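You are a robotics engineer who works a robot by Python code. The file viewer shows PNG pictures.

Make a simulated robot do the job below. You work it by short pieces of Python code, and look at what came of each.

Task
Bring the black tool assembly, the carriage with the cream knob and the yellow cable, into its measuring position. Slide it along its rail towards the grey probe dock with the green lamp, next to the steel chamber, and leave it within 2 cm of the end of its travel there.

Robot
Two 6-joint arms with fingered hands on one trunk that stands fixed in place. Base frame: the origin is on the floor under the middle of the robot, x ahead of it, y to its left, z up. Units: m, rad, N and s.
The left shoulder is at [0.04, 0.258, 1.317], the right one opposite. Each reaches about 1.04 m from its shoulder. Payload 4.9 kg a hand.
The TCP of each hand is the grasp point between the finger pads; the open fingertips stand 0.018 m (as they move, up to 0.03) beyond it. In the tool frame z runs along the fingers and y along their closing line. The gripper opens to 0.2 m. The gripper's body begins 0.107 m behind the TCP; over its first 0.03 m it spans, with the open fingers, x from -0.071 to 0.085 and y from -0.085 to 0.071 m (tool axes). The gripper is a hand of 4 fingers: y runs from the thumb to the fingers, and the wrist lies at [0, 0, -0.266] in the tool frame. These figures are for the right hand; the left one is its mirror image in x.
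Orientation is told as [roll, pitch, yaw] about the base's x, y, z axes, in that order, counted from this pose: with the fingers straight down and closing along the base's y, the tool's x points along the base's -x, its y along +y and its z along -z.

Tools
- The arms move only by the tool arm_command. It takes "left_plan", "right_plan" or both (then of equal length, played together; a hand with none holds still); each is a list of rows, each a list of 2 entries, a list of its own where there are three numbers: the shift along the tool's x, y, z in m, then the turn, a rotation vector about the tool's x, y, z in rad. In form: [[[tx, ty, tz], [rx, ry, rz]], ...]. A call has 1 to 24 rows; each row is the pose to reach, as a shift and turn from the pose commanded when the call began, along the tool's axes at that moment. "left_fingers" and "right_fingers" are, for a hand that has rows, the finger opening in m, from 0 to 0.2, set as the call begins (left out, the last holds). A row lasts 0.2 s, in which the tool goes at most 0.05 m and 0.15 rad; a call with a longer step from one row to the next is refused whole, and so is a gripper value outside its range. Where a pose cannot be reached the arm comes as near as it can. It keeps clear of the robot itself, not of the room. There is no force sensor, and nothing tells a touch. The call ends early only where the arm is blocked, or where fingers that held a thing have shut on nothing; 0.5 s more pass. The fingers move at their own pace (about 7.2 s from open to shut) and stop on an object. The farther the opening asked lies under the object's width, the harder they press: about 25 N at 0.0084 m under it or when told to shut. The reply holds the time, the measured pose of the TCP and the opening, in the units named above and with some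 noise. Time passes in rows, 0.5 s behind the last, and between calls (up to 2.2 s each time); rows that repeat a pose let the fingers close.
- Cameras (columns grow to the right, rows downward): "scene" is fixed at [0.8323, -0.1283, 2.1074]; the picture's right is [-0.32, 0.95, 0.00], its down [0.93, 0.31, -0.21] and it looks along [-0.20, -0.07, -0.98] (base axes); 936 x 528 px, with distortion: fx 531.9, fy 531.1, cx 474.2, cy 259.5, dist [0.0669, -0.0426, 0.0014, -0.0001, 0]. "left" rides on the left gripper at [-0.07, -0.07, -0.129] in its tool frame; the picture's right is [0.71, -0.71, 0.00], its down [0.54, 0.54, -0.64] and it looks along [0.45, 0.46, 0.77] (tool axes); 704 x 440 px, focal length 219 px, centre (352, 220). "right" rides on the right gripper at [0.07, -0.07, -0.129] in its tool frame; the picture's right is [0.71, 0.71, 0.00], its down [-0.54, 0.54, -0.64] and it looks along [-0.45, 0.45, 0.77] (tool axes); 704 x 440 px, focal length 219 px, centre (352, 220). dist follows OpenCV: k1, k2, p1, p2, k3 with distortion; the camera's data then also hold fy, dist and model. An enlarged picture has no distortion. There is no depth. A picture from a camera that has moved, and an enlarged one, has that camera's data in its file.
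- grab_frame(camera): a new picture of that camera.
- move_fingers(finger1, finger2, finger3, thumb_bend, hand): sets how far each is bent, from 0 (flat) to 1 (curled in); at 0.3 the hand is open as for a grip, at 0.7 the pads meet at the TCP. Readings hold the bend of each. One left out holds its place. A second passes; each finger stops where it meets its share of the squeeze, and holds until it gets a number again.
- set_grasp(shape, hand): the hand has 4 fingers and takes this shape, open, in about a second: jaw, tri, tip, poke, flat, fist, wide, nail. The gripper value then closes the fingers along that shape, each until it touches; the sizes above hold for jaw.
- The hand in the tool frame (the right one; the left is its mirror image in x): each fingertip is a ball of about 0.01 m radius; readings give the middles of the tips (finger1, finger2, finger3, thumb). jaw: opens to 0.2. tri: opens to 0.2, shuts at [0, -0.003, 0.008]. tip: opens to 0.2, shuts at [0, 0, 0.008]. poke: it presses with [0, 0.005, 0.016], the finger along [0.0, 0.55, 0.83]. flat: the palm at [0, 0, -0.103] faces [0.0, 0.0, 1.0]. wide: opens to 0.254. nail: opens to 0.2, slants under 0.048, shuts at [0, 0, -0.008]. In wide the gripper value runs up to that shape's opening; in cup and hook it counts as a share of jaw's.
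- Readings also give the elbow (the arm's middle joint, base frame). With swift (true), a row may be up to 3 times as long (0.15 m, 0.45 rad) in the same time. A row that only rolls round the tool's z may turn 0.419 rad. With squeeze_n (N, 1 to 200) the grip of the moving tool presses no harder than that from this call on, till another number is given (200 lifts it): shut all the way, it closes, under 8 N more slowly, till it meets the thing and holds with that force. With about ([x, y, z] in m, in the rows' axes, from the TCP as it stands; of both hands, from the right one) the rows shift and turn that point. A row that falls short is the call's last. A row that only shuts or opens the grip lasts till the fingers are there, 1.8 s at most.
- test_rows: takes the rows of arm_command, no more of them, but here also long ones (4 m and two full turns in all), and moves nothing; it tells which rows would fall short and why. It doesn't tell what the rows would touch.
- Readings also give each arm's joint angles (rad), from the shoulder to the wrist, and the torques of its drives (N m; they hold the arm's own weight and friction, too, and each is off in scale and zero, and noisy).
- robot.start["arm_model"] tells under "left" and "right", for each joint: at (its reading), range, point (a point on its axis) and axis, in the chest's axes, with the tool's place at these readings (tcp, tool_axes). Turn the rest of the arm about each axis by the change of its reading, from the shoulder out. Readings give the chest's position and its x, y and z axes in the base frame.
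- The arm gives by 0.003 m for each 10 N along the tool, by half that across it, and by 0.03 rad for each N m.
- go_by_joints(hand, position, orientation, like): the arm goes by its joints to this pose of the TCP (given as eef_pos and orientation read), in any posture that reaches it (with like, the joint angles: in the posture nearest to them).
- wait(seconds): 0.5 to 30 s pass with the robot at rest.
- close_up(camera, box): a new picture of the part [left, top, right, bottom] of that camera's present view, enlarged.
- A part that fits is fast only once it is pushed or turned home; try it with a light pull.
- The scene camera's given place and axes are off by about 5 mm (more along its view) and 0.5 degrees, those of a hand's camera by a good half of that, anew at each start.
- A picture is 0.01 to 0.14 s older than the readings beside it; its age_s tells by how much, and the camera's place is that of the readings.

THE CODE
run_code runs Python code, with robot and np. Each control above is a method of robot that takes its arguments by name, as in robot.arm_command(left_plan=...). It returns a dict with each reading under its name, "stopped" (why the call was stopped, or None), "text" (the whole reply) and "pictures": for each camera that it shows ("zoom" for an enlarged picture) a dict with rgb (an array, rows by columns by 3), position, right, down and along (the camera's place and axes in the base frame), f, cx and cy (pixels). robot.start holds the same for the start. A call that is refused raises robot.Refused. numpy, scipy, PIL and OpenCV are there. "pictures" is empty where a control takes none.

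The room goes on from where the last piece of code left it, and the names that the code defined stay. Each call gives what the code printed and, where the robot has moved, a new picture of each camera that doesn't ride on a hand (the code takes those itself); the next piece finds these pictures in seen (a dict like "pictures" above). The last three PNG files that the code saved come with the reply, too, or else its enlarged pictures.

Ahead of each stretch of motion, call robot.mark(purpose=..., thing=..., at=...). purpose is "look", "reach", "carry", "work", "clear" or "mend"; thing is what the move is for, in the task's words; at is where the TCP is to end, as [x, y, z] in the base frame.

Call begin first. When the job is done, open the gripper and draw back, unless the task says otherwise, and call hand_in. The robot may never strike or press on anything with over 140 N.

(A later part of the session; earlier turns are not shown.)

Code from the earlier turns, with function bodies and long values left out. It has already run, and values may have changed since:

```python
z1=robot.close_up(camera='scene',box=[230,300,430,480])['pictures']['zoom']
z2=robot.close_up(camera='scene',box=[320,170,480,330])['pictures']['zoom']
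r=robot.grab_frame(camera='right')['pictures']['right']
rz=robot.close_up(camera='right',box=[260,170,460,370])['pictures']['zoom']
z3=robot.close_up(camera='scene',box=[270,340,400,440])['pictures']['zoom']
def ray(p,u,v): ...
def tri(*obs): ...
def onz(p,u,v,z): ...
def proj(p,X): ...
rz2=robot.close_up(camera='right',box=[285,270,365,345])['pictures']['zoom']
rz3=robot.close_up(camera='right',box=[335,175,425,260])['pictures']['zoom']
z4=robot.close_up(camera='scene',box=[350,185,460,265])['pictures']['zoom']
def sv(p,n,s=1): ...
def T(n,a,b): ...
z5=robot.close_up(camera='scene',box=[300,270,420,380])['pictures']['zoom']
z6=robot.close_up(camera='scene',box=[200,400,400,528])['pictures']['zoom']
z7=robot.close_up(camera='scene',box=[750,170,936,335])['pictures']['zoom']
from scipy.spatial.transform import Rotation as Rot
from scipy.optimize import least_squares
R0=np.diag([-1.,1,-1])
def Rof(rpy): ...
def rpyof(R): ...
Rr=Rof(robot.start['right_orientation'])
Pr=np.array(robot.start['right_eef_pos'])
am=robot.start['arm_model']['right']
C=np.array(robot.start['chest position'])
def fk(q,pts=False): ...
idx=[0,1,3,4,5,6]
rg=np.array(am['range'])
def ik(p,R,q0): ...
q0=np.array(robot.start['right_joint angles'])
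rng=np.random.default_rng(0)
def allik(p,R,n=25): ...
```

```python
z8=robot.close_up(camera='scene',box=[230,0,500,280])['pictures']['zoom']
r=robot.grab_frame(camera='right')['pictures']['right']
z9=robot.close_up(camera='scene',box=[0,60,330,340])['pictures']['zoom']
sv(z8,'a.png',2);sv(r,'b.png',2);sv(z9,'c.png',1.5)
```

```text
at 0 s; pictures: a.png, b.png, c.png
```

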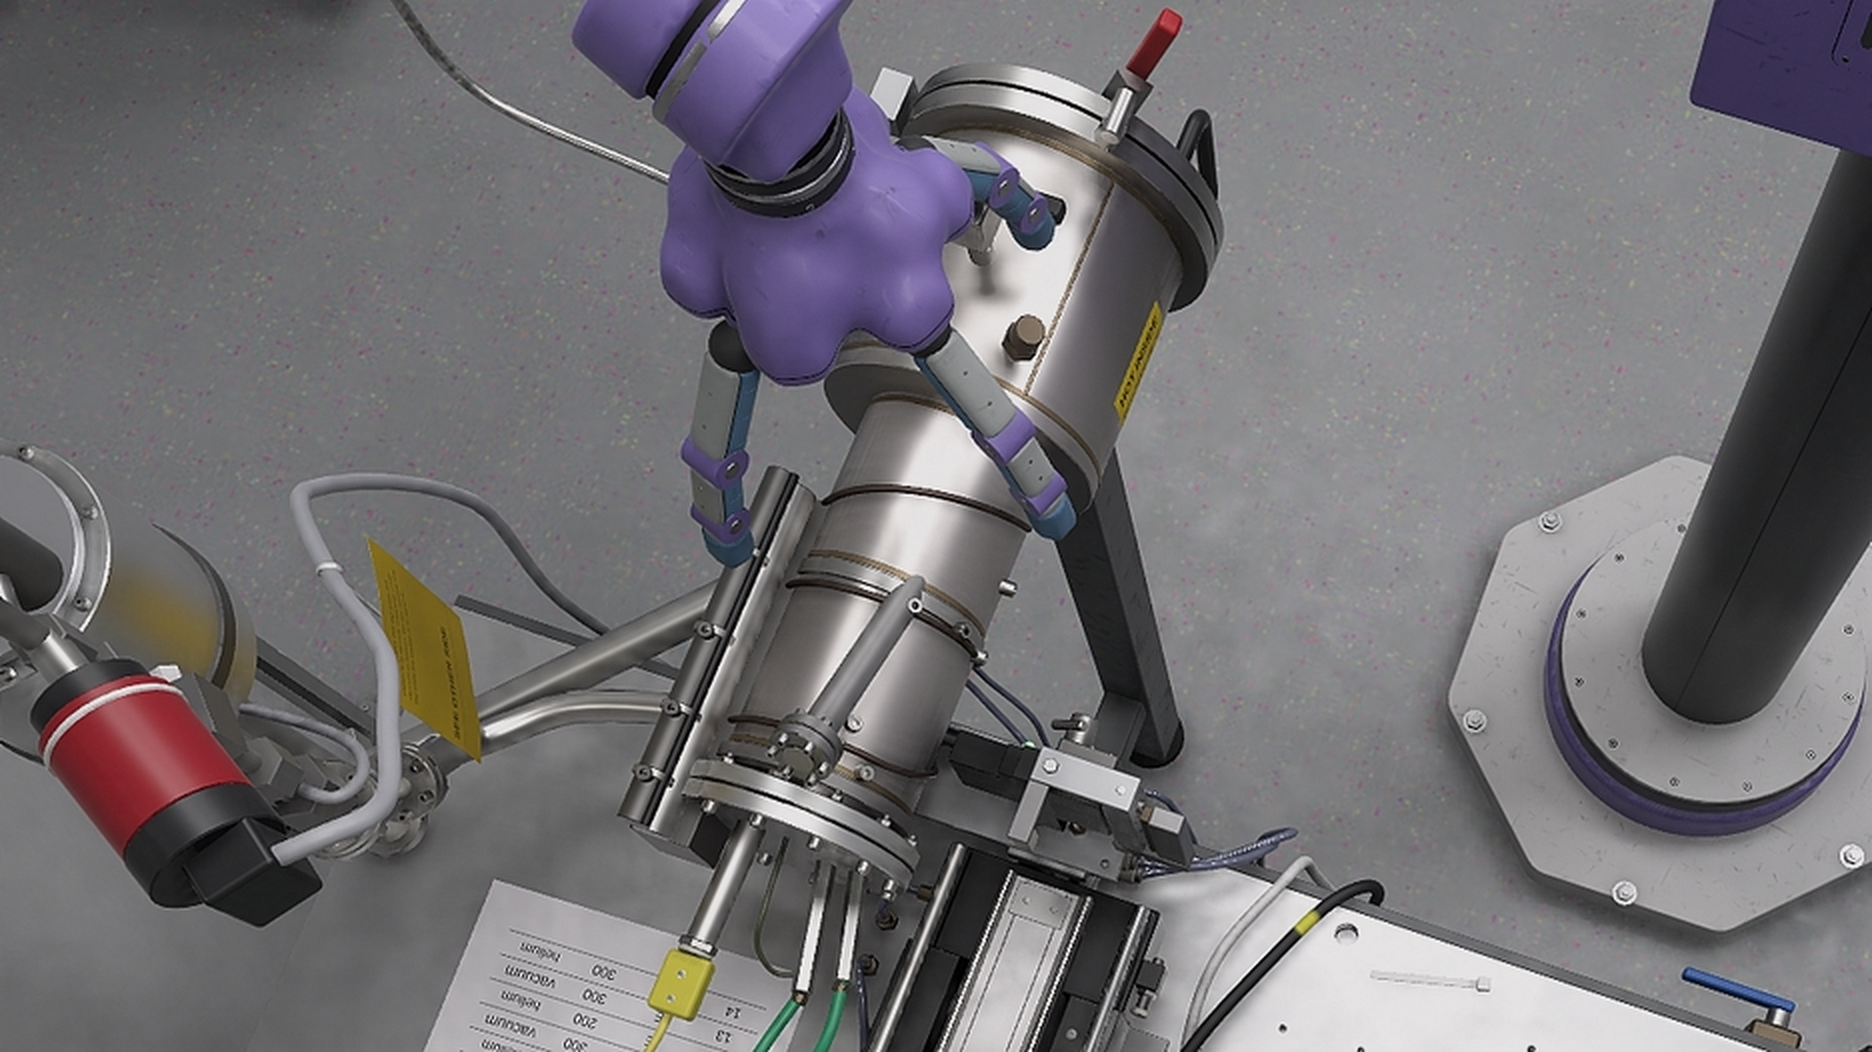

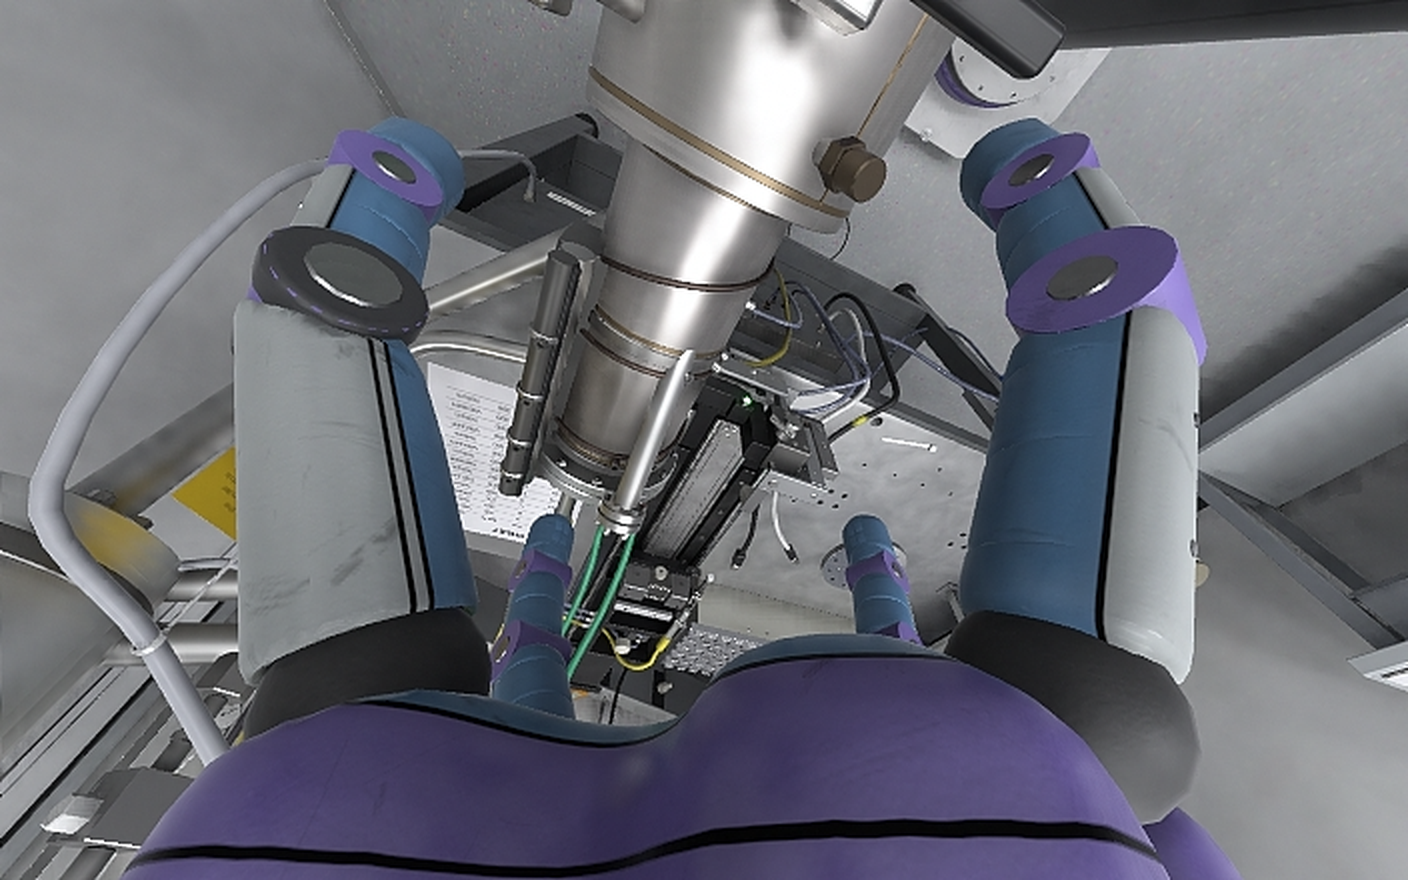

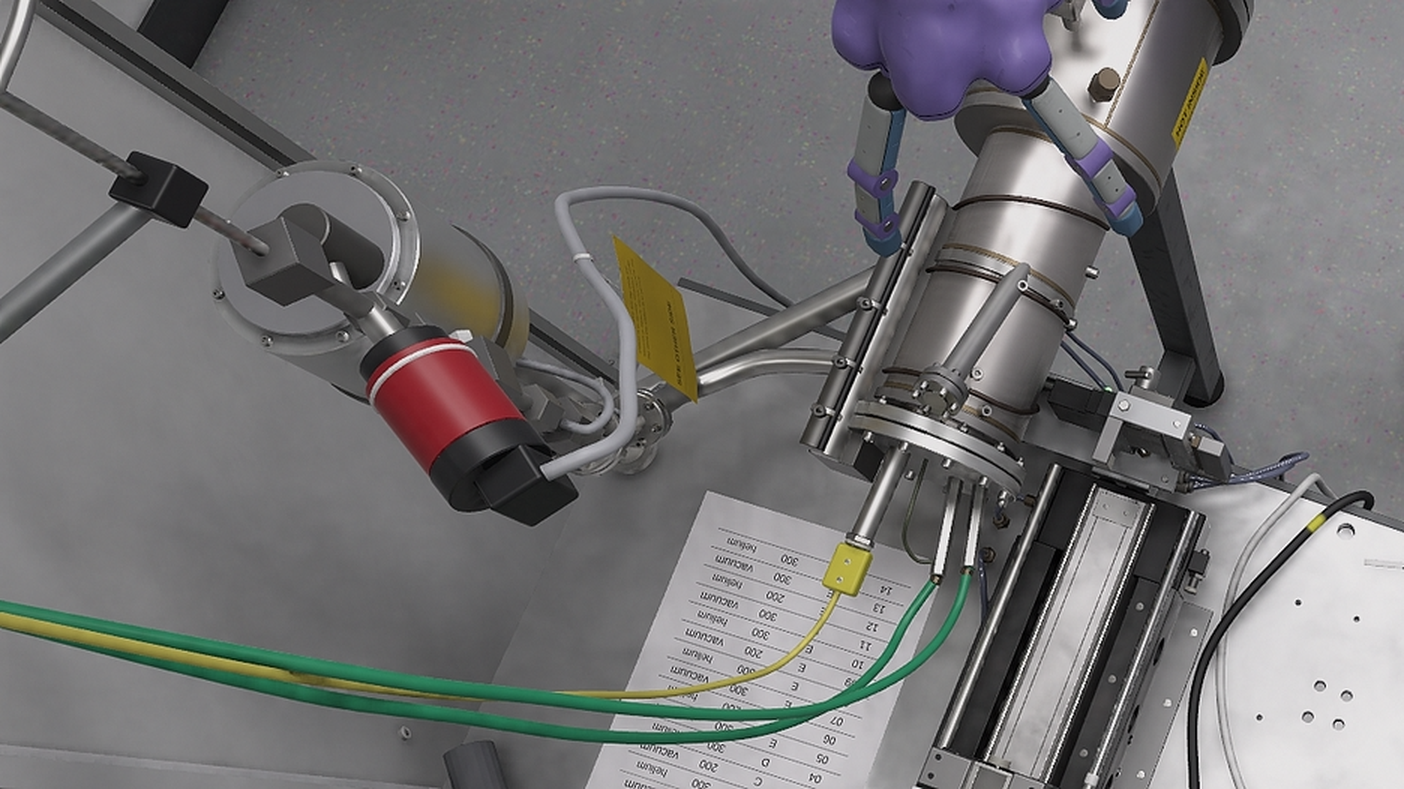

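```python
def T2(n,a,b):print(n,tri((z8,a[0]/2,a[1]/2),(r,b[0]/2,b[1]/2)))
T2('brass',(1026,329),(864,178))
T2('valve lever end',(1060,208),(1048,52))
T2('ring bolt',(915,605),(689,377))
T2('side pin',(1012,589),(753,306))
T2('flange bolt',(886,820),(651,472))
for z in(1.05,1.1,1.15):print('red',onz(z8,1170/2,15/2,z),onz(z8,1130/2,85/2,z))
for z in(1.0,1.03):print('edge',onz(z8,1222/2,230/2,z),onz(z8,1105/2,470/2,z),onz(z8,918/2,860/2,z),onz(z8,840/2,988/2,z))
print('small flange again',tri((z8,806/2,752/2),(r,620/2,520/2)))
# hose: match right-camera points to scene curve
hose=[(966,575),(957,610),(935,648),(880,685),(820,707),(760,714),(650,709),(500,693)]
H=np.concatenate([np.linspace(hose[i],hose[i+1],15) for i in range(len(hose)-1)])/1.5
for uv in((508,435),(485,510),(452,590),(415,665),(378,735)):
    print(min((tri((z9,*h),(rz,uv[0]/2,uv[1]/2)) for h in H),key=lambda t:abs(t[1][0]-.002)))
print('grey cable tie',tri((z8,327/2,568/2),(r,148/2,640/2)))
```

```text
brass (array([ 0.3531, -0.4677,  1.1246]), [0.0015, 0.0015])
valve lever end (array([ 0.3085, -0.4585,  1.1746]), [0.0005, 0.0005])
ring bolt (array([ 0.5009, -0.4855,  1.0682]), [0.0024, 0.0024])
side pin (array([ 0.4564, -0.4543,  1.0153]), [0.0028, 0.0028])
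flange bolt (array([ 0.6177, -0.4688,  1.0438]), [0.0031, 0.0031])
red [ 0.0981 -0.4848  1.05  ] [ 0.15   -0.4914  1.05  ]
red [ 0.1328 -0.468   1.1   ] [ 0.1823 -0.4743  1.1   ]
red [ 0.1675 -0.4511  1.15  ] [ 0.2145 -0.4571  1.15  ]
edge [ 0.1937 -0.4216  1.    ] [ 0.3649 -0.4351  1.    ] [ 0.6239 -0.454   1.    ] [ 0.7072 -0.4687  1.    ]
edge [ 0.211  -0.4136  1.03  ] [ 0.3776 -0.4268  1.03  ] [ 0.6295 -0.4451  1.03  ] [ 0.7106 -0.4594  1.03  ]
small flange again (array([ 0.6096, -0.4943,  1.1146]), [0.0015, 0.0015])
(array([ 0.7202, -0.4566,  1.0412]), [0.002, 0.002])
(array([ 0.7633, -0.453 ,  1.0553]), [0.0019, 0.0019])
(array([ 0.789 , -0.4568,  1.0851]), [0.0024, 0.0024])
(array([ 0.8161, -0.4671,  1.1128]), [0.0021, 0.0021])
(array([ 0.8311, -0.4753,  1.1404]), [0.0022, 0.0022])
grey cable tie (array([ 0.626 , -0.6905,  1.2361]), [0.0026, 0.0026])
at 0 s; pictures: none, as the robot has not moved
```

```python
robot.mark(purpose='reach',thing='black tool assembly (carriage)',at=[0.90,-0.39,1.03])
o=robot.set_grasp(shape='poke',hand='right')
def show(o):print({k:v for k,v in o.items() if k.startswith('right') or k in('stopped','time_s')})
show(o)
r2=robot.grab_frame(camera='right')['pictures']['right']
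z10=robot.close_up(camera='scene',box=[250,20,450,160])['pictures']['zoom']
sv(r2,'a.png',2);sv(z10,'b.png',1.5)
```

```text
{'stopped': None, 'time_s': 1.6, 'right_eef_pos': [0.438, -0.5, 1.1998], 'right_orientation': [0.0, 0.0, -0.373], 'right_finger_gap': 0.0, 'right_shape': 'poke', 'right_bend': [0.76, 0.75, 0.75, 0.84], 'right_fingertips': [[0.0305, 0.0001, -0.0355], [-0.0008, 0.0327, -0.0364], [-0.0326, 0.0007, -0.037], [0.0004, 0.0063, 0.0043]], 'right_joint angles': [0.138, 1.936, 0.0, 1.944, -1.798, 1.911, 1.676], 'right_joint torques': [12.49, 20.53, 1.38, -4.34, -0.39, -0.03, -0.11], 'right_elbow': [0.0548, -0.6063, 1.4534]}
at 2 s; pictures: scene, a.png, b.png
```

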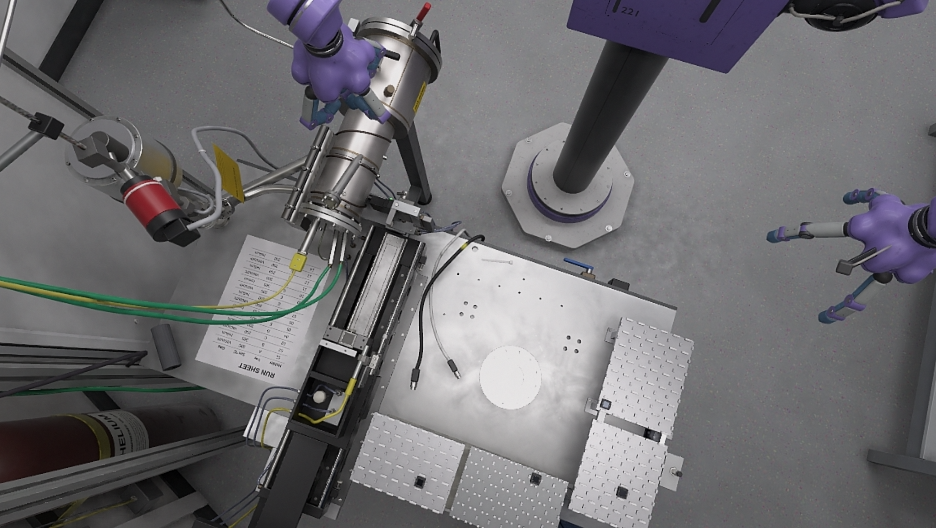

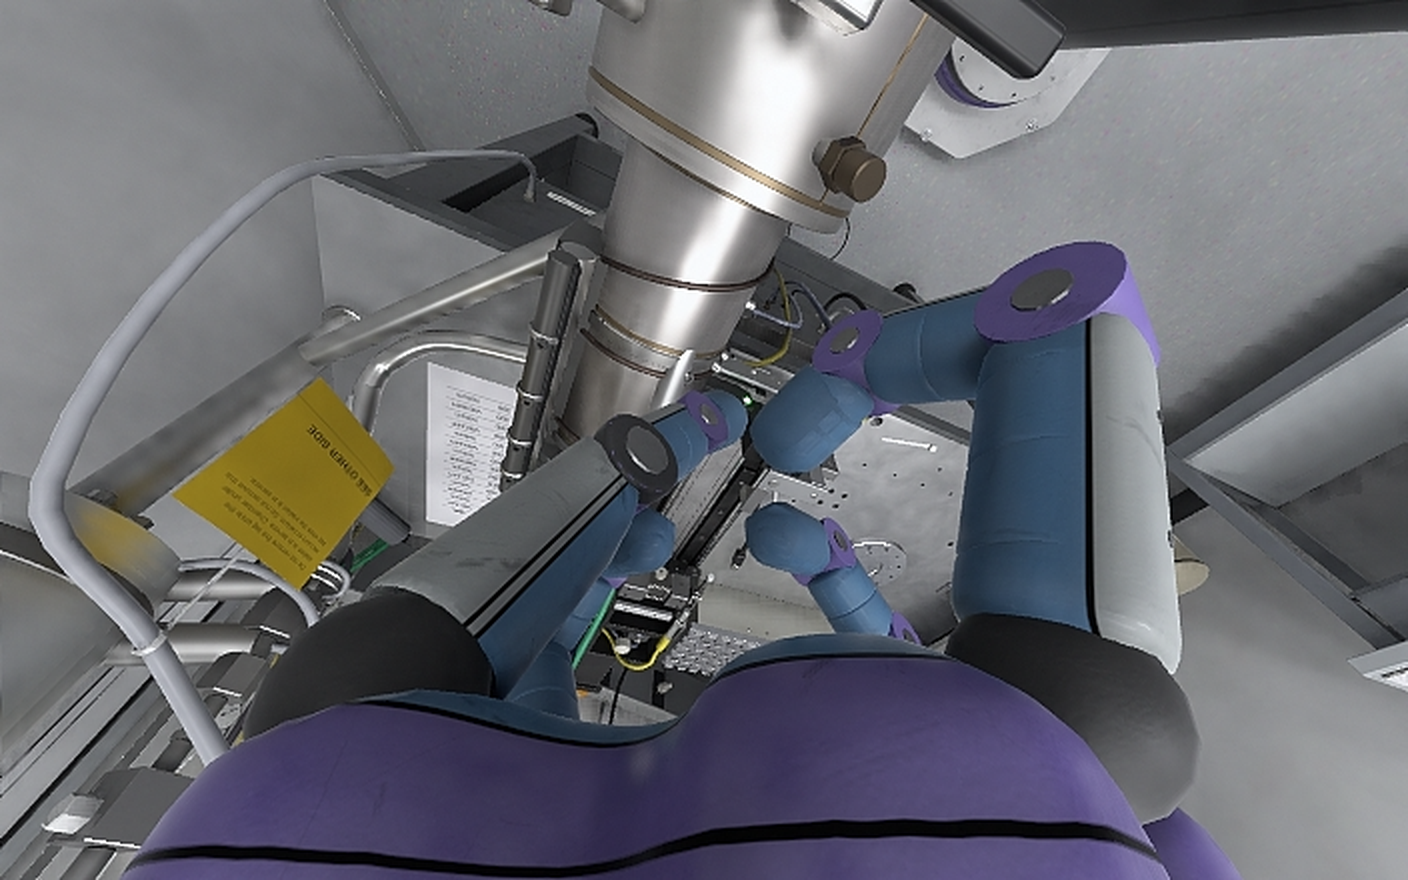

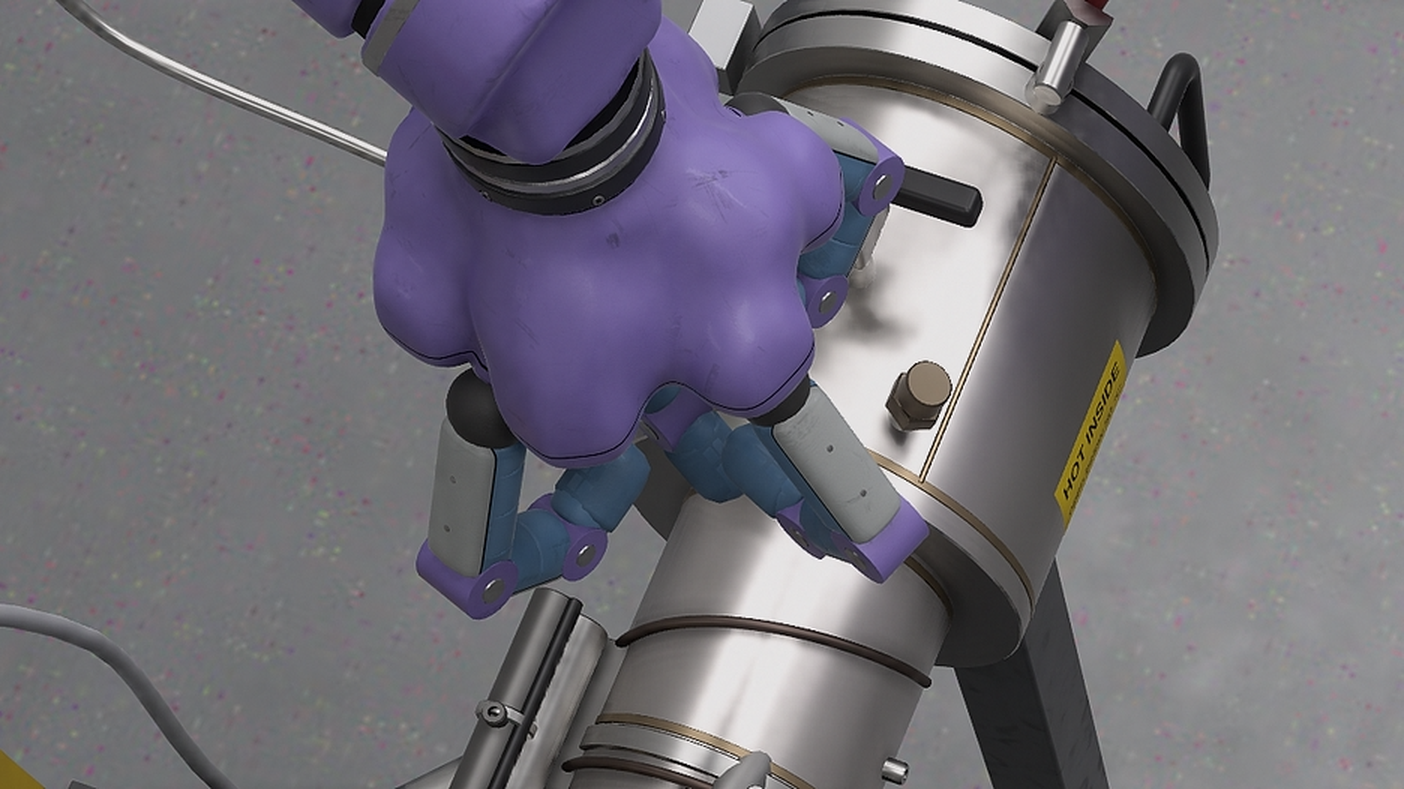

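```python
def tl(p,uv,ax,val):
    o,d=ray(p,*uv);o=Rr.T@(o-Pr);d=Rr.T@d;return (o+d*(val-o[ax])/d[ax]).round(4)
print('f1 pip',tl(r2,(1042/2,290/2),1,-.0135),'dip',tl(r2,(846/2,339/2),1,-.012))
print('th pip',tl(r2,(647/2,449/2),0,.0135),'dip',tl(r2,(709/2,414/2),0,.012))
for n,a,b in(('pip',(882,186),(1042,290)),('dip',(827,301),(846,339))):
    X,e=tri((z10,a[0]/1.5,a[1]/1.5),(r2,b[0]/2,b[1]/2));print(n,(Rr.T@(X-Pr)).round(4),e)
for t in o['right_fingertips']+[[0,0,.008]]:print(t,proj(r2,Pr+Rr@t)*2)
g=robot.grab_frame(camera='right');show(g)
sv(robot.close_up(camera='right',box=[270,140,470,300])['pictures']['zoom'],'a.png',2)
```

```text
f1 pip [ 0.0885 -0.0135 -0.0604] dip [ 0.0594 -0.012  -0.0344]
th pip [ 0.0135 -0.0314 -0.052 ] dip [ 0.012  -0.009  -0.0158]
pip [ 0.0938  0.0016 -0.0422] [0.0001, 0.0001]
dip [ 0.0594  0.0003 -0.0158] [0.0021, 0.0021]
[0.0305, 0.0001, -0.0355] [781.24287741 437.6353945 ]
[-0.0008, 0.0327, -0.0364] [768.88951247 541.99013478]
[-0.0326, 0.0007, -0.037] [635.35727018 543.12790643]
[0.0004, 0.0063, 0.0043] [714.88251015 422.68085045]
[0, 0, 0.008] [702.46253733 408.06622942]
{'stopped': None}
at 2 s; pictures: a.png
```

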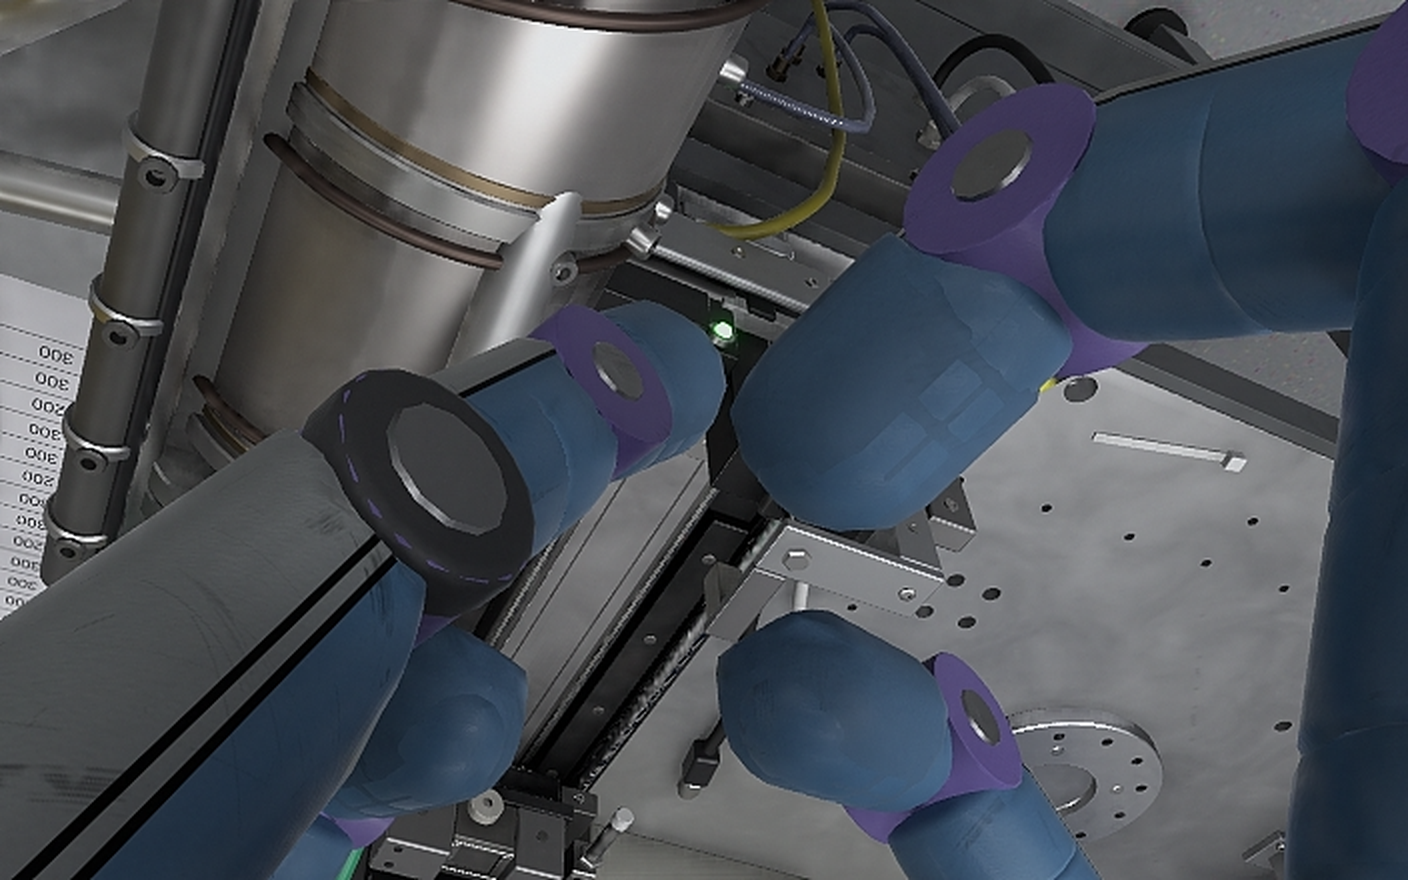

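```python
hose2=[(650,709),(500,693),(400,680),(300,662),(150,635),(0,608)]
H2=np.concatenate([np.linspace(hose2[i],hose2[i+1],25) for i in range(len(hose2)-1)])/1.5
for uv in((380,545),(358,562)):
    print(sorted((tri((z9,*h),(r2,uv[0]/2,uv[1]/2)) for h in H2),key=lambda t:abs(t[1][0]-.002))[:2])
print(min((tri((z9,*h),(r,574/2,674/2)) for h in H),key=lambda t:abs(t[1][0]-.002)))
for h in hose2:print(h,[onz(z9,h[0]/1.5,h[1]/1.5,z) for z in(1.15,1.25,1.35,1.45)])
# reach limits of the wrist
for y in(-.39,-.3,-.22):
    print(y,[ (x,round(ik(np.array([x,y,1.24])+.266*Rof([0,-.5,0])[:,2],Rof([0,-.5,0]),[1.1,.1,0,.7,.6,-1.6,-1.2])[0][3],2)) for x in(.76,.78,.79,.80)])
```

```text
[(array([ 0.8934, -0.7191,  1.012 ]), [0.0026, 0.0026]), (array([ 0.8915, -0.715 ,  1.0113]), [0.0014, 0.0014])]
[(array([ 0.8971, -0.729 ,  1.0357]), [0.002, 0.002]), (array([ 0.8951, -0.7249,  1.035 ]), [0.0018, 0.0018])]
(array([ 0.8293, -0.4732,  1.1405]), [0.002, 0.002])
(650, 709) [array([ 0.8708, -0.5802,  1.15  ]), array([ 0.8668, -0.533 ,  1.25  ]), array([ 0.8628, -0.4858,  1.35  ]), array([ 0.8587, -0.4386,  1.45  ])]
(500, 693) [array([ 0.8919, -0.6749,  1.15  ]), array([ 0.8857, -0.6178,  1.25  ]), array([ 0.8794, -0.5607,  1.35  ]), array([ 0.8732, -0.5036,  1.45  ])]
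(400, 680) [array([ 0.9046, -0.7389,  1.15  ]), array([ 0.8971, -0.6751,  1.25  ]), array([ 0.8895, -0.6113,  1.35  ]), array([ 0.882 , -0.5476,  1.45  ])]
(300, 662) [array([ 0.9145, -0.8046,  1.15  ]), array([ 0.9059, -0.7339,  1.25  ]), array([ 0.8973, -0.6633,  1.35  ]), array([ 0.8888, -0.5927,  1.45  ])]
(150, 635) [array([ 0.9295, -0.9037,  1.15  ]), array([ 0.9193, -0.8227,  1.25  ]), array([ 0.9092, -0.7417,  1.35  ]), array([ 0.899 , -0.6607,  1.45  ])]
(0, 608) [array([ 0.9445, -1.0036,  1.15  ]), array([ 0.9328, -0.9122,  1.25  ]), array([ 0.9211, -0.8207,  1.35  ]), array([ 0.9093, -0.7293,  1.45  ])]
-0.39 [(0.76, np.float64(0.8)), (0.78, np.float64(0.61)), (0.79, np.float64(0.47)), (0.8, np.float64(0.17))]
-0.3 [(0.76, np.float64(0.88)), (0.78, np.float64(0.72)), (0.79, np.float64(0.61)), (0.8, np.float64(0.47))]
-0.22 [(0.76, np.float64(0.89)), (0.78, np.float64(0.72)), (0.79, np.float64(0.62)), (0.8, np.float64(0.48))]
at 2 s; pictures: none, as the robot has not moved
```

```python
from scipy.optimize import differential_evolution, minimize
def seg(a,b,ra,rb,n):return np.c_[np.linspace(a,b,n),np.linspace(ra,rb,n)]
def thumbpts(phi):
    B=np.array([0,-.053,-.117]);f=lambda L,a:B+L*np.array([0,-np.sin(np.radians(a)),np.cos(np.radians(a))])
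    return B,f(.068,phi+10),f(.108,phi+4),f(.135,phi)
def handS(phi):
    B,P,D,Tp=thumbpts(phi)
    th=np.r_[seg(Tp,D,.01,.0125,6),seg(D,P,.0125,.015,6)[1:],seg(P,B,.015,.018,7)[1:]]
    S=[]
    for u in([1,0],[0,1],[-1,0]):
        f=lambda r_,z:[u[0]*r_,u[1]*r_,z]
        S+=[seg(f(.053,-.117),f(.089,-.058),.018,.017,5),seg(f(.089,-.058),f(.059,-.032),.017,.014,4),seg(f(.059,-.032),f(.031,-.036),.014,.011,3)]
    for a in np.arange(8)*np.pi/4:S.append([[.052*np.cos(a),.052*np.sin(a),-.135,.03]])
    S.append([[.073,-.073,-.135,.022],[0,0,-.18,.05],[0,0,-.23,.05],[0,0,-.27,.06]])
    return th,np.concatenate(S),Tp,(Tp-D)/np.linalg.norm(Tp-D)
def dbox(P,b):
    lo=np.array(b[0::2]);hi=np.array(b[1::2]);d=np.abs(P-(lo+hi)/2)-(hi-lo)/2
    return np.linalg.norm(np.maximum(d,0),axis=1)+np.minimum(d.max(1),0)
def dcap(P,a,b,r_):
    a=np.array(a);b=np.array(b);t=np.clip((P-a)@(b-a)/((b-a)@(b-a)),0,1)
    return np.linalg.norm(P-a-t[:,None]*(b-a),axis=1)-r_
SB=dict(plate=[.555,.577,-.393,-.333,.9,1.077],arm=[.575,.61,-.393,-.378,1.035,1.072],side=[.555,.582,-.333,-.298,.9,1.065],body=[.5,.56,-.46,-.33,.9,1.06],rail=[.59,1.2,-.46,-.31,.9,.965],table=[.53,1.2,-.3,.3,.8,.915],tray=[.93,1.15,-.3,.3,.9,1.02])
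SC=dict(ch1=([.37,-.515,1.],[.6,-.515,1.],.075),ch2=([.2,-.515,1.015],[.35,-.515,1.015],.108),tube=([.49,-.49,1.06],[.605,-.494,1.113],.024),valve=([.3,-.52,1.1],[.3,-.52,1.165],.025),lever=([.305,-.52,1.172],[.308,-.46,1.172],.012),brass=([.353,-.475,1.09],[.353,-.468,1.12],.014),red=([.22,-.465,1.12],[.14,-.455,1.14],.025))
hp=[(.62,-.46,1.035),(.72,-.457,1.04),(.763,-.453,1.055),(.789,-.457,1.085),(.816,-.467,1.113),(.831,-.475,1.14),(.85,-.49,1.21),(.865,-.51,1.3),(.877,-.54,1.39)]
for i in range(len(hp)-1):SC['hose%d'%i]=(hp[i],hp[i+1],.006)
CB=dict(bar=[.865,.877,-.436,-.357,.96,1.038],blocks=[.833,.865,-.437,-.348,.96,1.029],wl=[.87,1.03,-.44,-.43,.96,1.032],wr=[.87,1.03,-.35,-.325,.96,1.032],cross=[.9285,.94,-.44,-.34,.96,1.032],floor=[.87,1.03,-.44,-.34,.96,1.0],pin=[.815,.9,-.335,-.315,.98,1.01])
CC=dict(probe=([.853,-.345,1.035],[.945,-.345,1.042],.007),nut=([.875,-.345,1.037],[.88,-.345,1.037],.01),knob=([.9686,-.395,1.0],[.9686,-.395,1.033],.014),yc=([.945,-.345,1.043],[1.0,-.36,1.07],.005))
def clr(S,s,static=True,carr=True,skip=()):
    P=S[:,:3];out={}
    if static:
        for k,b in SB.items():out[k]=(dbox(P,b)-S[:,3]).min()
        for k,c in SC.items():out[k]=(dcap(P,*c)-S[:,3]).min()
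    if carr:
        P=P+[s,-.01*s,0]
        for k,b in CB.items():
            if k not in skip:out[k]=(dbox(P,b)-S[:,3]).min()
        for k,c in CC.items():out[k]=(dcap(P,*c)-S[:,3]).min()
    return out
def W(S,p,R):return np.c_[S[:,:3]@R.T+p,S[:,3]]
def Rpar(ax,ay,yaw):
    # ax: tool z tilted to +x, ay: tilted to -y, yaw about the tool's own axis (deg)
    return Rot.from_rotvec(np.radians([-ay,-ax,0])).as_matrix()@Rof([0,0,np.radians(yaw)])
SH=np.array([.0404,-.2574,1.3168])
def elbow(w):
    v=w-SH;d=np.linalg.norm(v);L1,L2=.3746,.3992
    if d>L1+L2-1e-4:return SH+v/d*L1,d
    c4=(d*d-L1*L1-L2*L2)/(2*L1*L2);a=L1+L2*c4;b=L2*np.sqrt(1-c4*c4)
    s2=np.clip(-v[1]/a,-1,1);c2=np.sqrt(1-s2*s2);q1=np.arctan2(v[0],-v[2])-np.arctan2(b,a*c2)
    return SH+L1*np.array([c2*np.sin(q1),-s2,-c2*np.cos(q1)]),d
def hookpose(H_,R,y,z,s):
    th,_,Tp,_=H_;p=np.array([.9,y,z])-R@Tp;S=W(th,p,R)
    dz=np.maximum(S[:,2]-1.038,0);dy=np.maximum(S[:,1]+.357,0);m=dz**2+dy**2<S[:,3]**2
    p[0]-=(S[m,0]-np.sqrt(S[m,3]**2-dz[m]**2-dy[m]**2)-.877).min()
    return p+[-s,.01*s,0]
def score(H_,R,y,z,s,v=False):
    p=hookpose(H_,R,y,z,s);th=W(H_[0],p,R);ot=W(H_[1],p,R)
    w=p-.266*R[:,2];e,d=elbow(w)
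    A=np.r_[seg(SH,e,.06,.06,5),seg(e,w,.055,.055,7)]
    bend=np.degrees(np.arccos(np.clip((w-e)@R[:,2]/np.linalg.norm(w-e),-1,1)))
    c={'h_'+k:x for k,x in clr(np.r_[th,ot,A],s,carr=False).items()}
    c.update({'o_'+k:x+.005 for k,x in clr(ot,s,static=False).items()})
    c.update({'t_'+k:x+.014 for k,x in clr(th,s,static=False,skip=('bar','blocks','floor')).items()})
    c['reach']=(.755-d)+.02;c['bend']=(112-bend)*.002+.02
    f=R@H_[3];sl=np.degrees(np.arctan2(f[0],-f[2]));c['slope']=(25-sl)*.002+.02
    if v:return [(k,round(float(x),3)) for k,x in sorted(c.items(),key=lambda t:t[1])[:5]],p.round(3),w.round(3),round(d,3),round(bend),round(sl)
    return min(c.values())
import time
for phi in(-10,5,25):
    H_=handS(phi)
    for s in(0,.12,.25):
        t=time.time()
        res=differential_evolution(lambda x:-score(H_,Rpar(*x[:3]),x[3],1.02,s),[(-15,50),(-10,60),(30,260),(-.415,-.37)],maxiter=22,popsize=10,seed=1,polish=False)
        print(phi,s,res.x.round(3),score(H_,Rpar(*res.x[:3]),res.x[3],1.02,s,1),round(time.time()-t))
```

```text
-10 0 [15.723  7.701 46.103 -0.37 ] ([('o_nut', 0.02), ('o_blocks', 0.02), ('h_hose5', 0.02), ('reach', 0.021), ('o_probe', 0.022)], array([ 0.863, -0.348,  1.027]), array([ 0.791, -0.313,  1.28 ]), np.float64(0.754), 84, -3) 1
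-10 0.12 [ 5.115 -9.07  30.159 -0.374] ([('bend', 0.026), ('o_blocks', 0.026), ('o_probe', 0.026), ('o_nut', 0.028), ('t_wr', 0.028)], array([ 0.751, -0.35 ,  1.038]), array([ 0.727, -0.392,  1.3  ]), np.float64(0.7), 109, -9) 1
-10 0.25 [ 10.453  24.314 204.972  -0.4  ] ([('slope', 0.015), ('h_arm', 0.015), ('o_yc', 0.016), ('bend', 0.017), ('t_nut', 0.017)], array([ 0.659, -0.415,  1.047]), array([ 0.612, -0.306,  1.286]), np.float64(0.574), 113, 28) 1
5 0 [11.738  7.079 50.086 -0.381] ([('o_blocks', 0.029), ('t_nut', 0.029), ('reach', 0.029), ('o_probe', 0.029), ('o_wr', 0.03)], array([ 0.838, -0.338,  1.022]), array([ 0.784, -0.305,  1.28 ]), np.float64(0.746), 90, 4) 1
5 0.12 [14.948 -0.42  55.872 -0.378] ([('o_probe', 0.028), ('h_arm', 0.028), ('bend', 0.029), ('h_ch2', 0.029), ('o_blocks', 0.029)], array([ 0.714, -0.341,  1.023]), array([ 0.646, -0.343,  1.28 ]), np.float64(0.612), 108, 6) 1
5 0.25 [  6.431  33.208 198.992  -0.393] ([('h_arm', 0.017), ('bend', 0.017), ('t_nut', 0.018), ('t_probe', 0.019), ('h_tube', 0.024)], array([ 0.661, -0.432,  1.07 ]), array([ 0.633, -0.286,  1.291]), np.float64(0.594), 113, 12) 1
25 0 [ 8.902  2.187 46.263 -0.394] ([('o_pin', 0.037), ('h_hose4', 0.037), ('t_nut', 0.037), ('h_hose3', 0.037), ('t_cross', 0.038)], array([ 0.815, -0.318,  1.01 ]), array([ 0.774, -0.307,  1.273]), np.float64(0.737), 95, 16) 1
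25 0.12 [ 19.936  50.823 196.22   -0.406] ([('t_nut', 0.028), ('slope', 0.028), ('t_wl', 0.028), ('h_hose4', 0.029), ('h_hose3', 0.03)], array([ 0.789, -0.464,  1.112]), array([ 0.71 , -0.262,  1.267]), np.float64(0.672), 88, 21) 1
25 0.25 [-14.358  58.979 204.908  -0.406] ([('h_arm', 0.02), ('t_probe', 0.021), ('h_hose2', 0.021), ('h_hose1', 0.022), ('bend', 0.023)], array([ 0.695, -0.457,  1.098]), array([ 0.75 , -0.231,  1.228]), np.float64(0.715), 110, -26) 1
at 2 s; pictures: none, as the robot has not moved
```

```python
for phi in(10,18,25):
    H_=handS(phi)
    for s in(0,.08,.16,.25):
        res=differential_evolution(lambda x:-score(H_,Rpar(*x[:3]),-.385,1.019,s),[(-15,50),(-30,40),(-70,70)],maxiter=40,popsize=12,seed=1,polish=False)
        print(phi,s,res.x.round(1),score(H_,Rpar(*res.x[:3]),-.385,1.019,s,1))
H_=handS(25)
for yaw in(30,15,0,-15,-30):
  for s in(0,.25):
    res=differential_evolution(lambda x:-score(H_,Rpar(*x,yaw),-.385,1.019,s),[(-15,50),(-30,40)],maxiter=30,popsize=12,seed=1,polish=False)
    print(yaw,s,res.x.round(1),score(H_,Rpar(*res.x,yaw),-.385,1.019,s,1))
```

```text
10 0 [11.   5.8 49.4] ([('o_blocks', 0.031), ('o_probe', 0.031), ('h_hose5', 0.031), ('h_hose4', 0.031), ('o_wr', 0.032)], array([ 0.832, -0.335,  1.019]), array([ 0.781, -0.308,  1.278]), np.float64(0.743), 91, 7)
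10 0.08 [  4.9 -13.8  14. ] ([('h_hose2', 0.038), ('h_hose3', 0.038), ('o_probe', 0.038), ('bend', 0.038), ('reach', 0.038)], array([ 0.79 , -0.316,  1.051]), array([ 0.767, -0.379,  1.308]), np.float64(0.737), 103, 4)
10 0.16 [ 17.2  -3.2 -10.6] ([('slope', 0.033), ('bend', 0.034), ('o_yc', 0.034), ('o_wr', 0.034), ('o_nut', 0.034)], array([ 0.744, -0.309,  1.043]), array([ 0.665, -0.324,  1.296]), np.float64(0.629), 105, 18)
10 0.25 [ 14.8  32.3 -28.8] ([('t_nut', 0.017), ('h_arm', 0.017), ('o_wr', 0.017), ('o_yc', 0.017), ('t_probe', 0.019)], array([ 0.683, -0.315,  1.006]), array([ 0.619, -0.174,  1.222]), np.float64(0.592), 102, 19)
18 0 [13.  -3.7 35.6] ([('reach', 0.034), ('t_nut', 0.034), ('o_pin', 0.034), ('h_hose3', 0.034), ('h_hose4', 0.034)], array([ 0.837, -0.308,  1.023]), array([ 0.778, -0.325,  1.281]), np.float64(0.741), 91, 14)
18 0.08 [ 12.9 -20.1  -0.1] ([('t_nut', 0.038), ('h_hose2', 0.038), ('h_hose3', 0.038), ('t_cross', 0.039), ('t_wr', 0.039)], array([ 0.808, -0.299,  1.062]), array([ 0.75 , -0.39 ,  1.305]), np.float64(0.722), 99, 13)
18 0.16 [ 17.4 -13.2 -19.2] ([('bend', 0.036), ('slope', 0.036), ('o_yc', 0.037), ('h_ch2', 0.037), ('t_nut', 0.037)], array([ 0.758, -0.3  ,  1.059]), array([ 0.679, -0.36 ,  1.306]), np.float64(0.647), 104, 17)
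18 0.25 [  1.7  26.4 -15.7] ([('h_arm', 0.018), ('t_nut', 0.018), ('o_wr', 0.018), ('bend', 0.018), ('t_probe', 0.018)], array([ 0.665, -0.296,  0.989]), array([ 0.658, -0.177,  1.228]), np.float64(0.629), 113, 1)
25 0 [13.3 -9.6 31.4] ([('t_nut', 0.034), ('slope', 0.034), ('reach', 0.034), ('h_hose3', 0.035), ('o_pin', 0.035)], array([ 0.837, -0.292,  1.027]), array([ 0.776, -0.336,  1.282]), np.float64(0.741), 91, 18)
25 0.08 [ 14.2 -27.   -6.3] ([('t_nut', 0.038), ('t_cross', 0.039), ('h_hose2', 0.039), ('h_hose3', 0.039), ('t_wr', 0.039)], array([ 0.818, -0.29 ,  1.076]), array([ 0.755, -0.409,  1.305]), np.float64(0.731), 97, 14)
25 0.16 [ 15.5 -20.  -23.1] ([('t_nut', 0.037), ('bend', 0.037), ('o_yc', 0.037), ('h_ch2', 0.038), ('t_probe', 0.039)], array([ 0.769, -0.292,  1.069]), array([ 0.699, -0.382,  1.31 ]), np.float64(0.671), 103, 12)
25 0.25 [  3.4  20.1 -20.5] ([('h_arm', 0.018), ('t_nut', 0.018), ('bend', 0.018), ('t_probe', 0.018), ('o_wr', 0.022)], array([ 0.678, -0.283,  0.991]), array([ 0.663, -0.192,  1.24 ]), np.float64(0.63), 113, 0)
30 0 [13.6 -9.8] ([('reach', 0.033), ('slope', 0.033), ('t_nut', 0.034), ('o_pin', 0.035), ('t_probe', 0.036)], array([ 0.839, -0.291,  1.027]), array([ 0.777, -0.336,  1.282]), np.float64(0.742), 91, 18)
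30 0.25 [-11.2  39.9] ([('h_side', -0.004), ('t_probe', 0.004), ('t_nut', 0.005), ('bend', 0.006), ('t_wr', 0.014)], array([ 0.578, -0.302,  0.972]), array([ 0.625, -0.133,  1.171]), np.float64(0.615), 119, -7)
15 0 [18.2 -9.1] ([('slope', 0.029), ('o_pin', 0.029), ('reach', 0.029), ('t_nut', 0.033), ('t_probe', 0.035)], array([ 0.866, -0.28 ,  1.032]), array([ 0.783, -0.321,  1.281]), np.float64(0.746), 85, 21)
15 0.25 [-14.8  38.4] ([('h_side', 0.003), ('bend', 0.003), ('t_probe', 0.003), ('t_nut', 0.008), ('t_wr', 0.013)], array([ 0.602, -0.293,  0.964]), array([ 0.665, -0.13 ,  1.165]), np.float64(0.655), 121, -15)
0 0 [23.2 -7.5] ([('reach', 0.024), ('slope', 0.024), ('t_nut', 0.032), ('t_cross', 0.034), ('t_probe', 0.034)], array([ 0.893, -0.277,  1.038]), array([ 0.789, -0.311,  1.28 ]), np.float64(0.751), 78, 23)
0 0.25 [ 6.7 18.9] ([('h_side', 0.017), ('bend', 0.017), ('t_nut', 0.017), ('h_arm', 0.017), ('t_probe', 0.019)], array([ 0.643, -0.277,  0.988]), array([ 0.612, -0.191,  1.238]), np.float64(0.581), 114, 7)
-15 0 [28.2 -8. ] ([('slope', 0.019), ('reach', 0.019), ('t_nut', 0.032), ('t_cross', 0.033), ('t_probe', 0.034)], array([ 0.919, -0.281,  1.051]), array([ 0.794, -0.317,  1.283]), np.float64(0.756), 72, 26)
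-15 0.25 [ 5.  19.5] ([('h_arm', 0.018), ('t_nut', 0.018), ('bend', 0.018), ('t_probe', 0.019), ('t_wr', 0.026)], array([ 0.669, -0.28 ,  0.991]), array([ 0.647, -0.192,  1.241]), np.float64(0.615), 113, 3)
-30 0 [32.8 -7.6] ([('reach', 0.014), ('slope', 0.014), ('t_cross', 0.031), ('t_nut', 0.032), ('t_probe', 0.035)], array([ 0.941, -0.293,  1.065]), array([ 0.797, -0.326,  1.286]), np.float64(0.761), 66, 28)
-30 0.25 [11.8 20.8] ([('h_arm', 0.017), ('t_nut', 0.017), ('o_wr', 0.018), ('t_probe', 0.019), ('t_wr', 0.025)], array([ 0.698, -0.289,  1.001]), array([ 0.644, -0.196,  1.245]), np.float64(0.611), 107, 7)
at 2 s; pictures: none, as the robot has not moved
```

```python
H_=handS(15)
def ori(s):
    u=np.clip(s/.22,0,1);return np.array([18,4,20])*(1-u)+np.array([12,14,-18])*u
qq=np.array([1.2,.1,0,.6,.6,-1.65,-1.24])
for s in np.arange(0,.26,.025):
    R=Rpar(*ori(s));p=hookpose(H_,R,-.388,1.019,s);qq,e=ik(p,R,qq)
    print(round(s,3),qq.round(2),round(e,4),score(H_,R,-.388,1.019,s,1))
def armS(q,H_):
    p,R,P=fk(q,1);return np.r_[W(H_[0],p,R),W(H_[1],p,R),seg(P[1],P[3],.06,.06,6),seg(P[3],P[5],.06,.055,8)]
R=Rpar(*ori(0))
for off in([.012,0,.07],[-.02,.02,.12],[-.06,.08,.16]):
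    p=hookpose(H_,R,-.388,1.019,0)+off
    qh,e=ik(p,R,[1.2,.1,0,.6,.6,-1.65,-1.24]);print('hover',p.round(3),qh.round(2),e)
    for u in np.linspace(0,1,11):
        q=q0+(qh-q0)*u;pp,RR,P=fk(q,1);c=clr(armS(q,H_),0);k=min(c,key=c.get)
        print('  ',pp.round(2),RR[:,2].round(2),P[3].round(2),round(dcap(pp[None],Pr,p,0)[0],2),k,round(c[k],3))
```

```text
0.0 [ 1.13  0.04  0.    0.73  0.56 -1.87 -1.36] 0.0 ([('o_pin', 0.017), ('o_blocks', 0.029), ('o_probe', 0.03), ('reach', 0.032), ('t_nut', 0.034)], array([ 0.864, -0.305,  1.017]), array([ 0.782, -0.287,  1.269]), np.float64(0.743), 84, 18)
0.025 [ 1.06  0.03  0.    0.87  0.59 -1.98 -1.23] 0.0 ([('o_pin', 0.015), ('o_probe', 0.031), ('o_blocks', 0.032), ('t_nut', 0.033), ('slope', 0.036)], array([ 0.845, -0.303,  1.017]), array([ 0.766, -0.279,  1.27 ]), np.float64(0.727), 88, 17)
0.05 [ 1.    0.02  0.    0.98  0.61 -2.08 -1.11] 0.0 ([('o_pin', 0.015), ('o_probe', 0.032), ('t_nut', 0.033), ('o_blocks', 0.035), ('t_probe', 0.035)], array([ 0.826, -0.301,  1.018]), array([ 0.75 , -0.272,  1.271]), np.float64(0.711), 92, 17)
0.075 [ 0.95  0.01  0.    1.08  0.64 -2.17 -0.98] 0.0 ([('o_pin', 0.017), ('t_nut', 0.032), ('o_wr', 0.033), ('o_probe', 0.034), ('t_probe', 0.035)], array([ 0.807, -0.299,  1.018]), array([ 0.735, -0.265,  1.271]), np.float64(0.696), 95, 16)
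0.1 [ 0.9   0.    0.    1.16  0.66 -2.25 -0.86] 0.0 ([('o_pin', 0.02), ('t_nut', 0.031), ('o_wr', 0.032), ('t_probe', 0.034), ('o_probe', 0.036)], array([ 0.789, -0.298,  1.018]), array([ 0.719, -0.259,  1.271]), np.float64(0.68), 98, 15)
0.125 [ 0.86 -0.01  0.    1.24  0.68 -2.33 -0.75] 0.0 ([('o_pin', 0.023), ('t_nut', 0.031), ('o_wr', 0.031), ('t_probe', 0.033), ('t_wr', 0.037)], array([ 0.77 , -0.298,  1.018]), array([ 0.704, -0.254,  1.271]), np.float64(0.665), 101, 15)
0.15 [ 0.82 -0.02  0.    1.32  0.71 -2.41 -0.63] 0.0 ([('o_pin', 0.026), ('t_nut', 0.03), ('o_wr', 0.031), ('t_probe', 0.033), ('o_probe', 0.036)], array([ 0.752, -0.298,  1.018]), array([ 0.688, -0.248,  1.271]), np.float64(0.649), 104, 14)
0.175 [ 0.78 -0.03  0.    1.39  0.73 -2.5  -0.51] 0.0 ([('o_pin', 0.029), ('o_wr', 0.03), ('t_nut', 0.03), ('t_probe', 0.032), ('bend', 0.032)], array([ 0.733, -0.298,  1.018]), array([ 0.673, -0.244,  1.271]), np.float64(0.634), 106, 13)
0.2 [ 0.74 -0.04  0.    1.46  0.76 -2.58 -0.39] 0.0 ([('o_wr', 0.027), ('bend', 0.028), ('t_nut', 0.029), ('o_yc', 0.03), ('o_probe', 0.031)], array([ 0.714, -0.3  ,  1.017]), array([ 0.657, -0.24 ,  1.27 ]), np.float64(0.619), 108, 13)
0.225 [ 0.7  -0.05  0.    1.53  0.81 -2.67 -0.27] 0.0 ([('h_side', 0.023), ('bend', 0.023), ('o_wr', 0.025), ('o_yc', 0.026), ('t_nut', 0.029)], array([ 0.694, -0.301,  1.017]), array([ 0.64 , -0.237,  1.27 ]), np.float64(0.601), 110, 12)
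0.25 [ 0.64 -0.05  0.    1.63  0.9  -2.79 -0.18] 0.0 ([('h_arm', 0.011), ('h_side', 0.016), ('bend', 0.019), ('o_wr', 0.025), ('o_yc', 0.026)], array([ 0.669, -0.3  ,  1.017]), array([ 0.615, -0.237,  1.27 ]), np.float64(0.577), 113, 12)
hover [ 0.876 -0.305  1.087] [ 1.28  0.04  0.    0.62  0.58 -1.93 -1.34] 2.223960173965091e-08
   [ 0.44 -0.5   1.2 ] [ 0. -0. -1.] [ 0.05 -0.61  1.45] 0.0 lever 0.068
   [ 0.55 -0.48  1.25] [ 0.4   0.32 -0.86] [ 0.06 -0.62  1.39] 0.08 tube 0.089
   [ 0.64 -0.49  1.34] [ 0.73  0.51 -0.46] [ 0.07 -0.63  1.32] 0.2 red 0.115
   [ 0.7  -0.54  1.45] [0.89 0.45 0.03] [ 0.1  -0.62  1.27] 0.33 red 0.075
   [ 0.73 -0.65  1.51] [0.9  0.16 0.4 ] [ 0.15 -0.6   1.22] 0.43 red 0.037
   [ 0.75 -0.76  1.5 ] [ 0.83 -0.25  0.5 ] [ 0.2  -0.57  1.18] 0.49 red 0.004
   [ 0.79 -0.82  1.41] [ 0.76 -0.58  0.3 ] [ 0.25 -0.52  1.16] 0.5 valve -0.051
   [ 0.84 -0.79  1.28] [ 0.72 -0.69 -0.08] [ 0.31 -0.47  1.16] 0.45 lever -0.062
   [ 0.89 -0.67  1.17] [ 0.67 -0.56 -0.49] [ 0.35 -0.41  1.18] 0.35 lever -0.005
   [ 0.91 -0.49  1.1 ] [ 0.54 -0.3  -0.79] [ 0.39 -0.34  1.2 ] 0.19 hose6 -0.033
   [ 0.88 -0.3   1.09] [ 0.31 -0.07 -0.95] [ 0.41 -0.27  1.24] 0.0 probe 0.049
hover [ 0.844 -0.285  1.137] [ 1.21  0.01  0.    0.88  0.73 -2.23 -1.16] 3.2088803807310956e-12
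   [ 0.44 -0.5   1.2 ] [ 0. -0. -1.] [ 0.05 -0.61  1.45] 0.0 lever 0.068
   [ 0.55 -0.46  1.24] [ 0.4   0.33 -0.85] [ 0.06 -0.62  1.39] 0.06 tube 0.078
   [ 0.64 -0.46  1.34] [ 0.72  0.54 -0.44] [ 0.07 -0.63  1.32] 0.18 red 0.113
   [ 0.7  -0.51  1.46] [0.88 0.48 0.08] [ 0.1  -0.62  1.26] 0.31 red 0.072
   [ 0.72 -0.61  1.53] [0.88 0.16 0.46] [ 0.15 -0.6   1.21] 0.42 red 0.034
   [ 0.75 -0.72  1.52] [ 0.8  -0.27  0.53] [ 0.2  -0.57  1.17] 0.47 red -0.003
   [ 0.78 -0.77  1.43] [ 0.75 -0.6   0.29] [ 0.25 -0.52  1.15] 0.47 valve -0.063
   [ 0.83 -0.74  1.3 ] [ 0.72 -0.68 -0.12] [ 0.3  -0.47  1.15] 0.42 lever -0.047
   [ 0.87 -0.62  1.2 ] [ 0.67 -0.53 -0.53] [ 0.35 -0.4   1.16] 0.32 lever -0.001
   [ 0.88 -0.45  1.14] [ 0.52 -0.26 -0.81] [ 0.38 -0.33  1.18] 0.17 hose5 0.015
   [ 0.84 -0.28  1.14] [ 0.31 -0.07 -0.95] [ 0.4  -0.26  1.22] 0.0 nut 0.085
hover [ 0.804 -0.225  1.177] [ 1.17 -0.09  0.    1.1   0.88 -2.55 -0.9 ] 7.631412308481751e-15
   [ 0.44 -0.5   1.2 ] [ 0. -0. -1.] [ 0.05 -0.61  1.45] 0.0 lever 0.068
   [ 0.55 -0.45  1.24] [ 0.41  0.35 -0.84] [ 0.06 -0.63  1.38] 0.05 tube 0.067
   [ 0.64 -0.43  1.34] [ 0.72  0.57 -0.4 ] [ 0.08 -0.63  1.31] 0.17 red 0.109
   [ 0.7  -0.48  1.46] [0.86 0.49 0.14] [ 0.11 -0.62  1.25] 0.31 red 0.065
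   [ 0.72 -0.58  1.53] [0.85 0.14 0.51] [ 0.15 -0.59  1.2 ] 0.41 red 0.024
   [ 0.75 -0.68  1.51] [ 0.79 -0.31  0.53] [ 0.2  -0.56  1.16] 0.46 ch2 -0.019
   [ 0.78 -0.72  1.42] [ 0.75 -0.61  0.23] [ 0.26 -0.5   1.14] 0.45 valve -0.076
   [ 0.83 -0.67  1.29] [ 0.74 -0.64 -0.21] [ 0.31 -0.44  1.13] 0.39 ch2 -0.033
   [ 0.85 -0.54  1.2 ] [ 0.66 -0.45 -0.6 ] [ 0.35 -0.37  1.14] 0.28 hose6 -0.009
   [ 0.84 -0.37  1.16] [ 0.5  -0.2  -0.84] [ 0.38 -0.3   1.17] 0.14 hose5 0.007
   [ 0.8  -0.22  1.18] [ 0.31 -0.07 -0.95] [ 0.39 -0.23  1.2 ] 0.0 nut 0.132
at 2 s; pictures: none, as the robot has not moved
```

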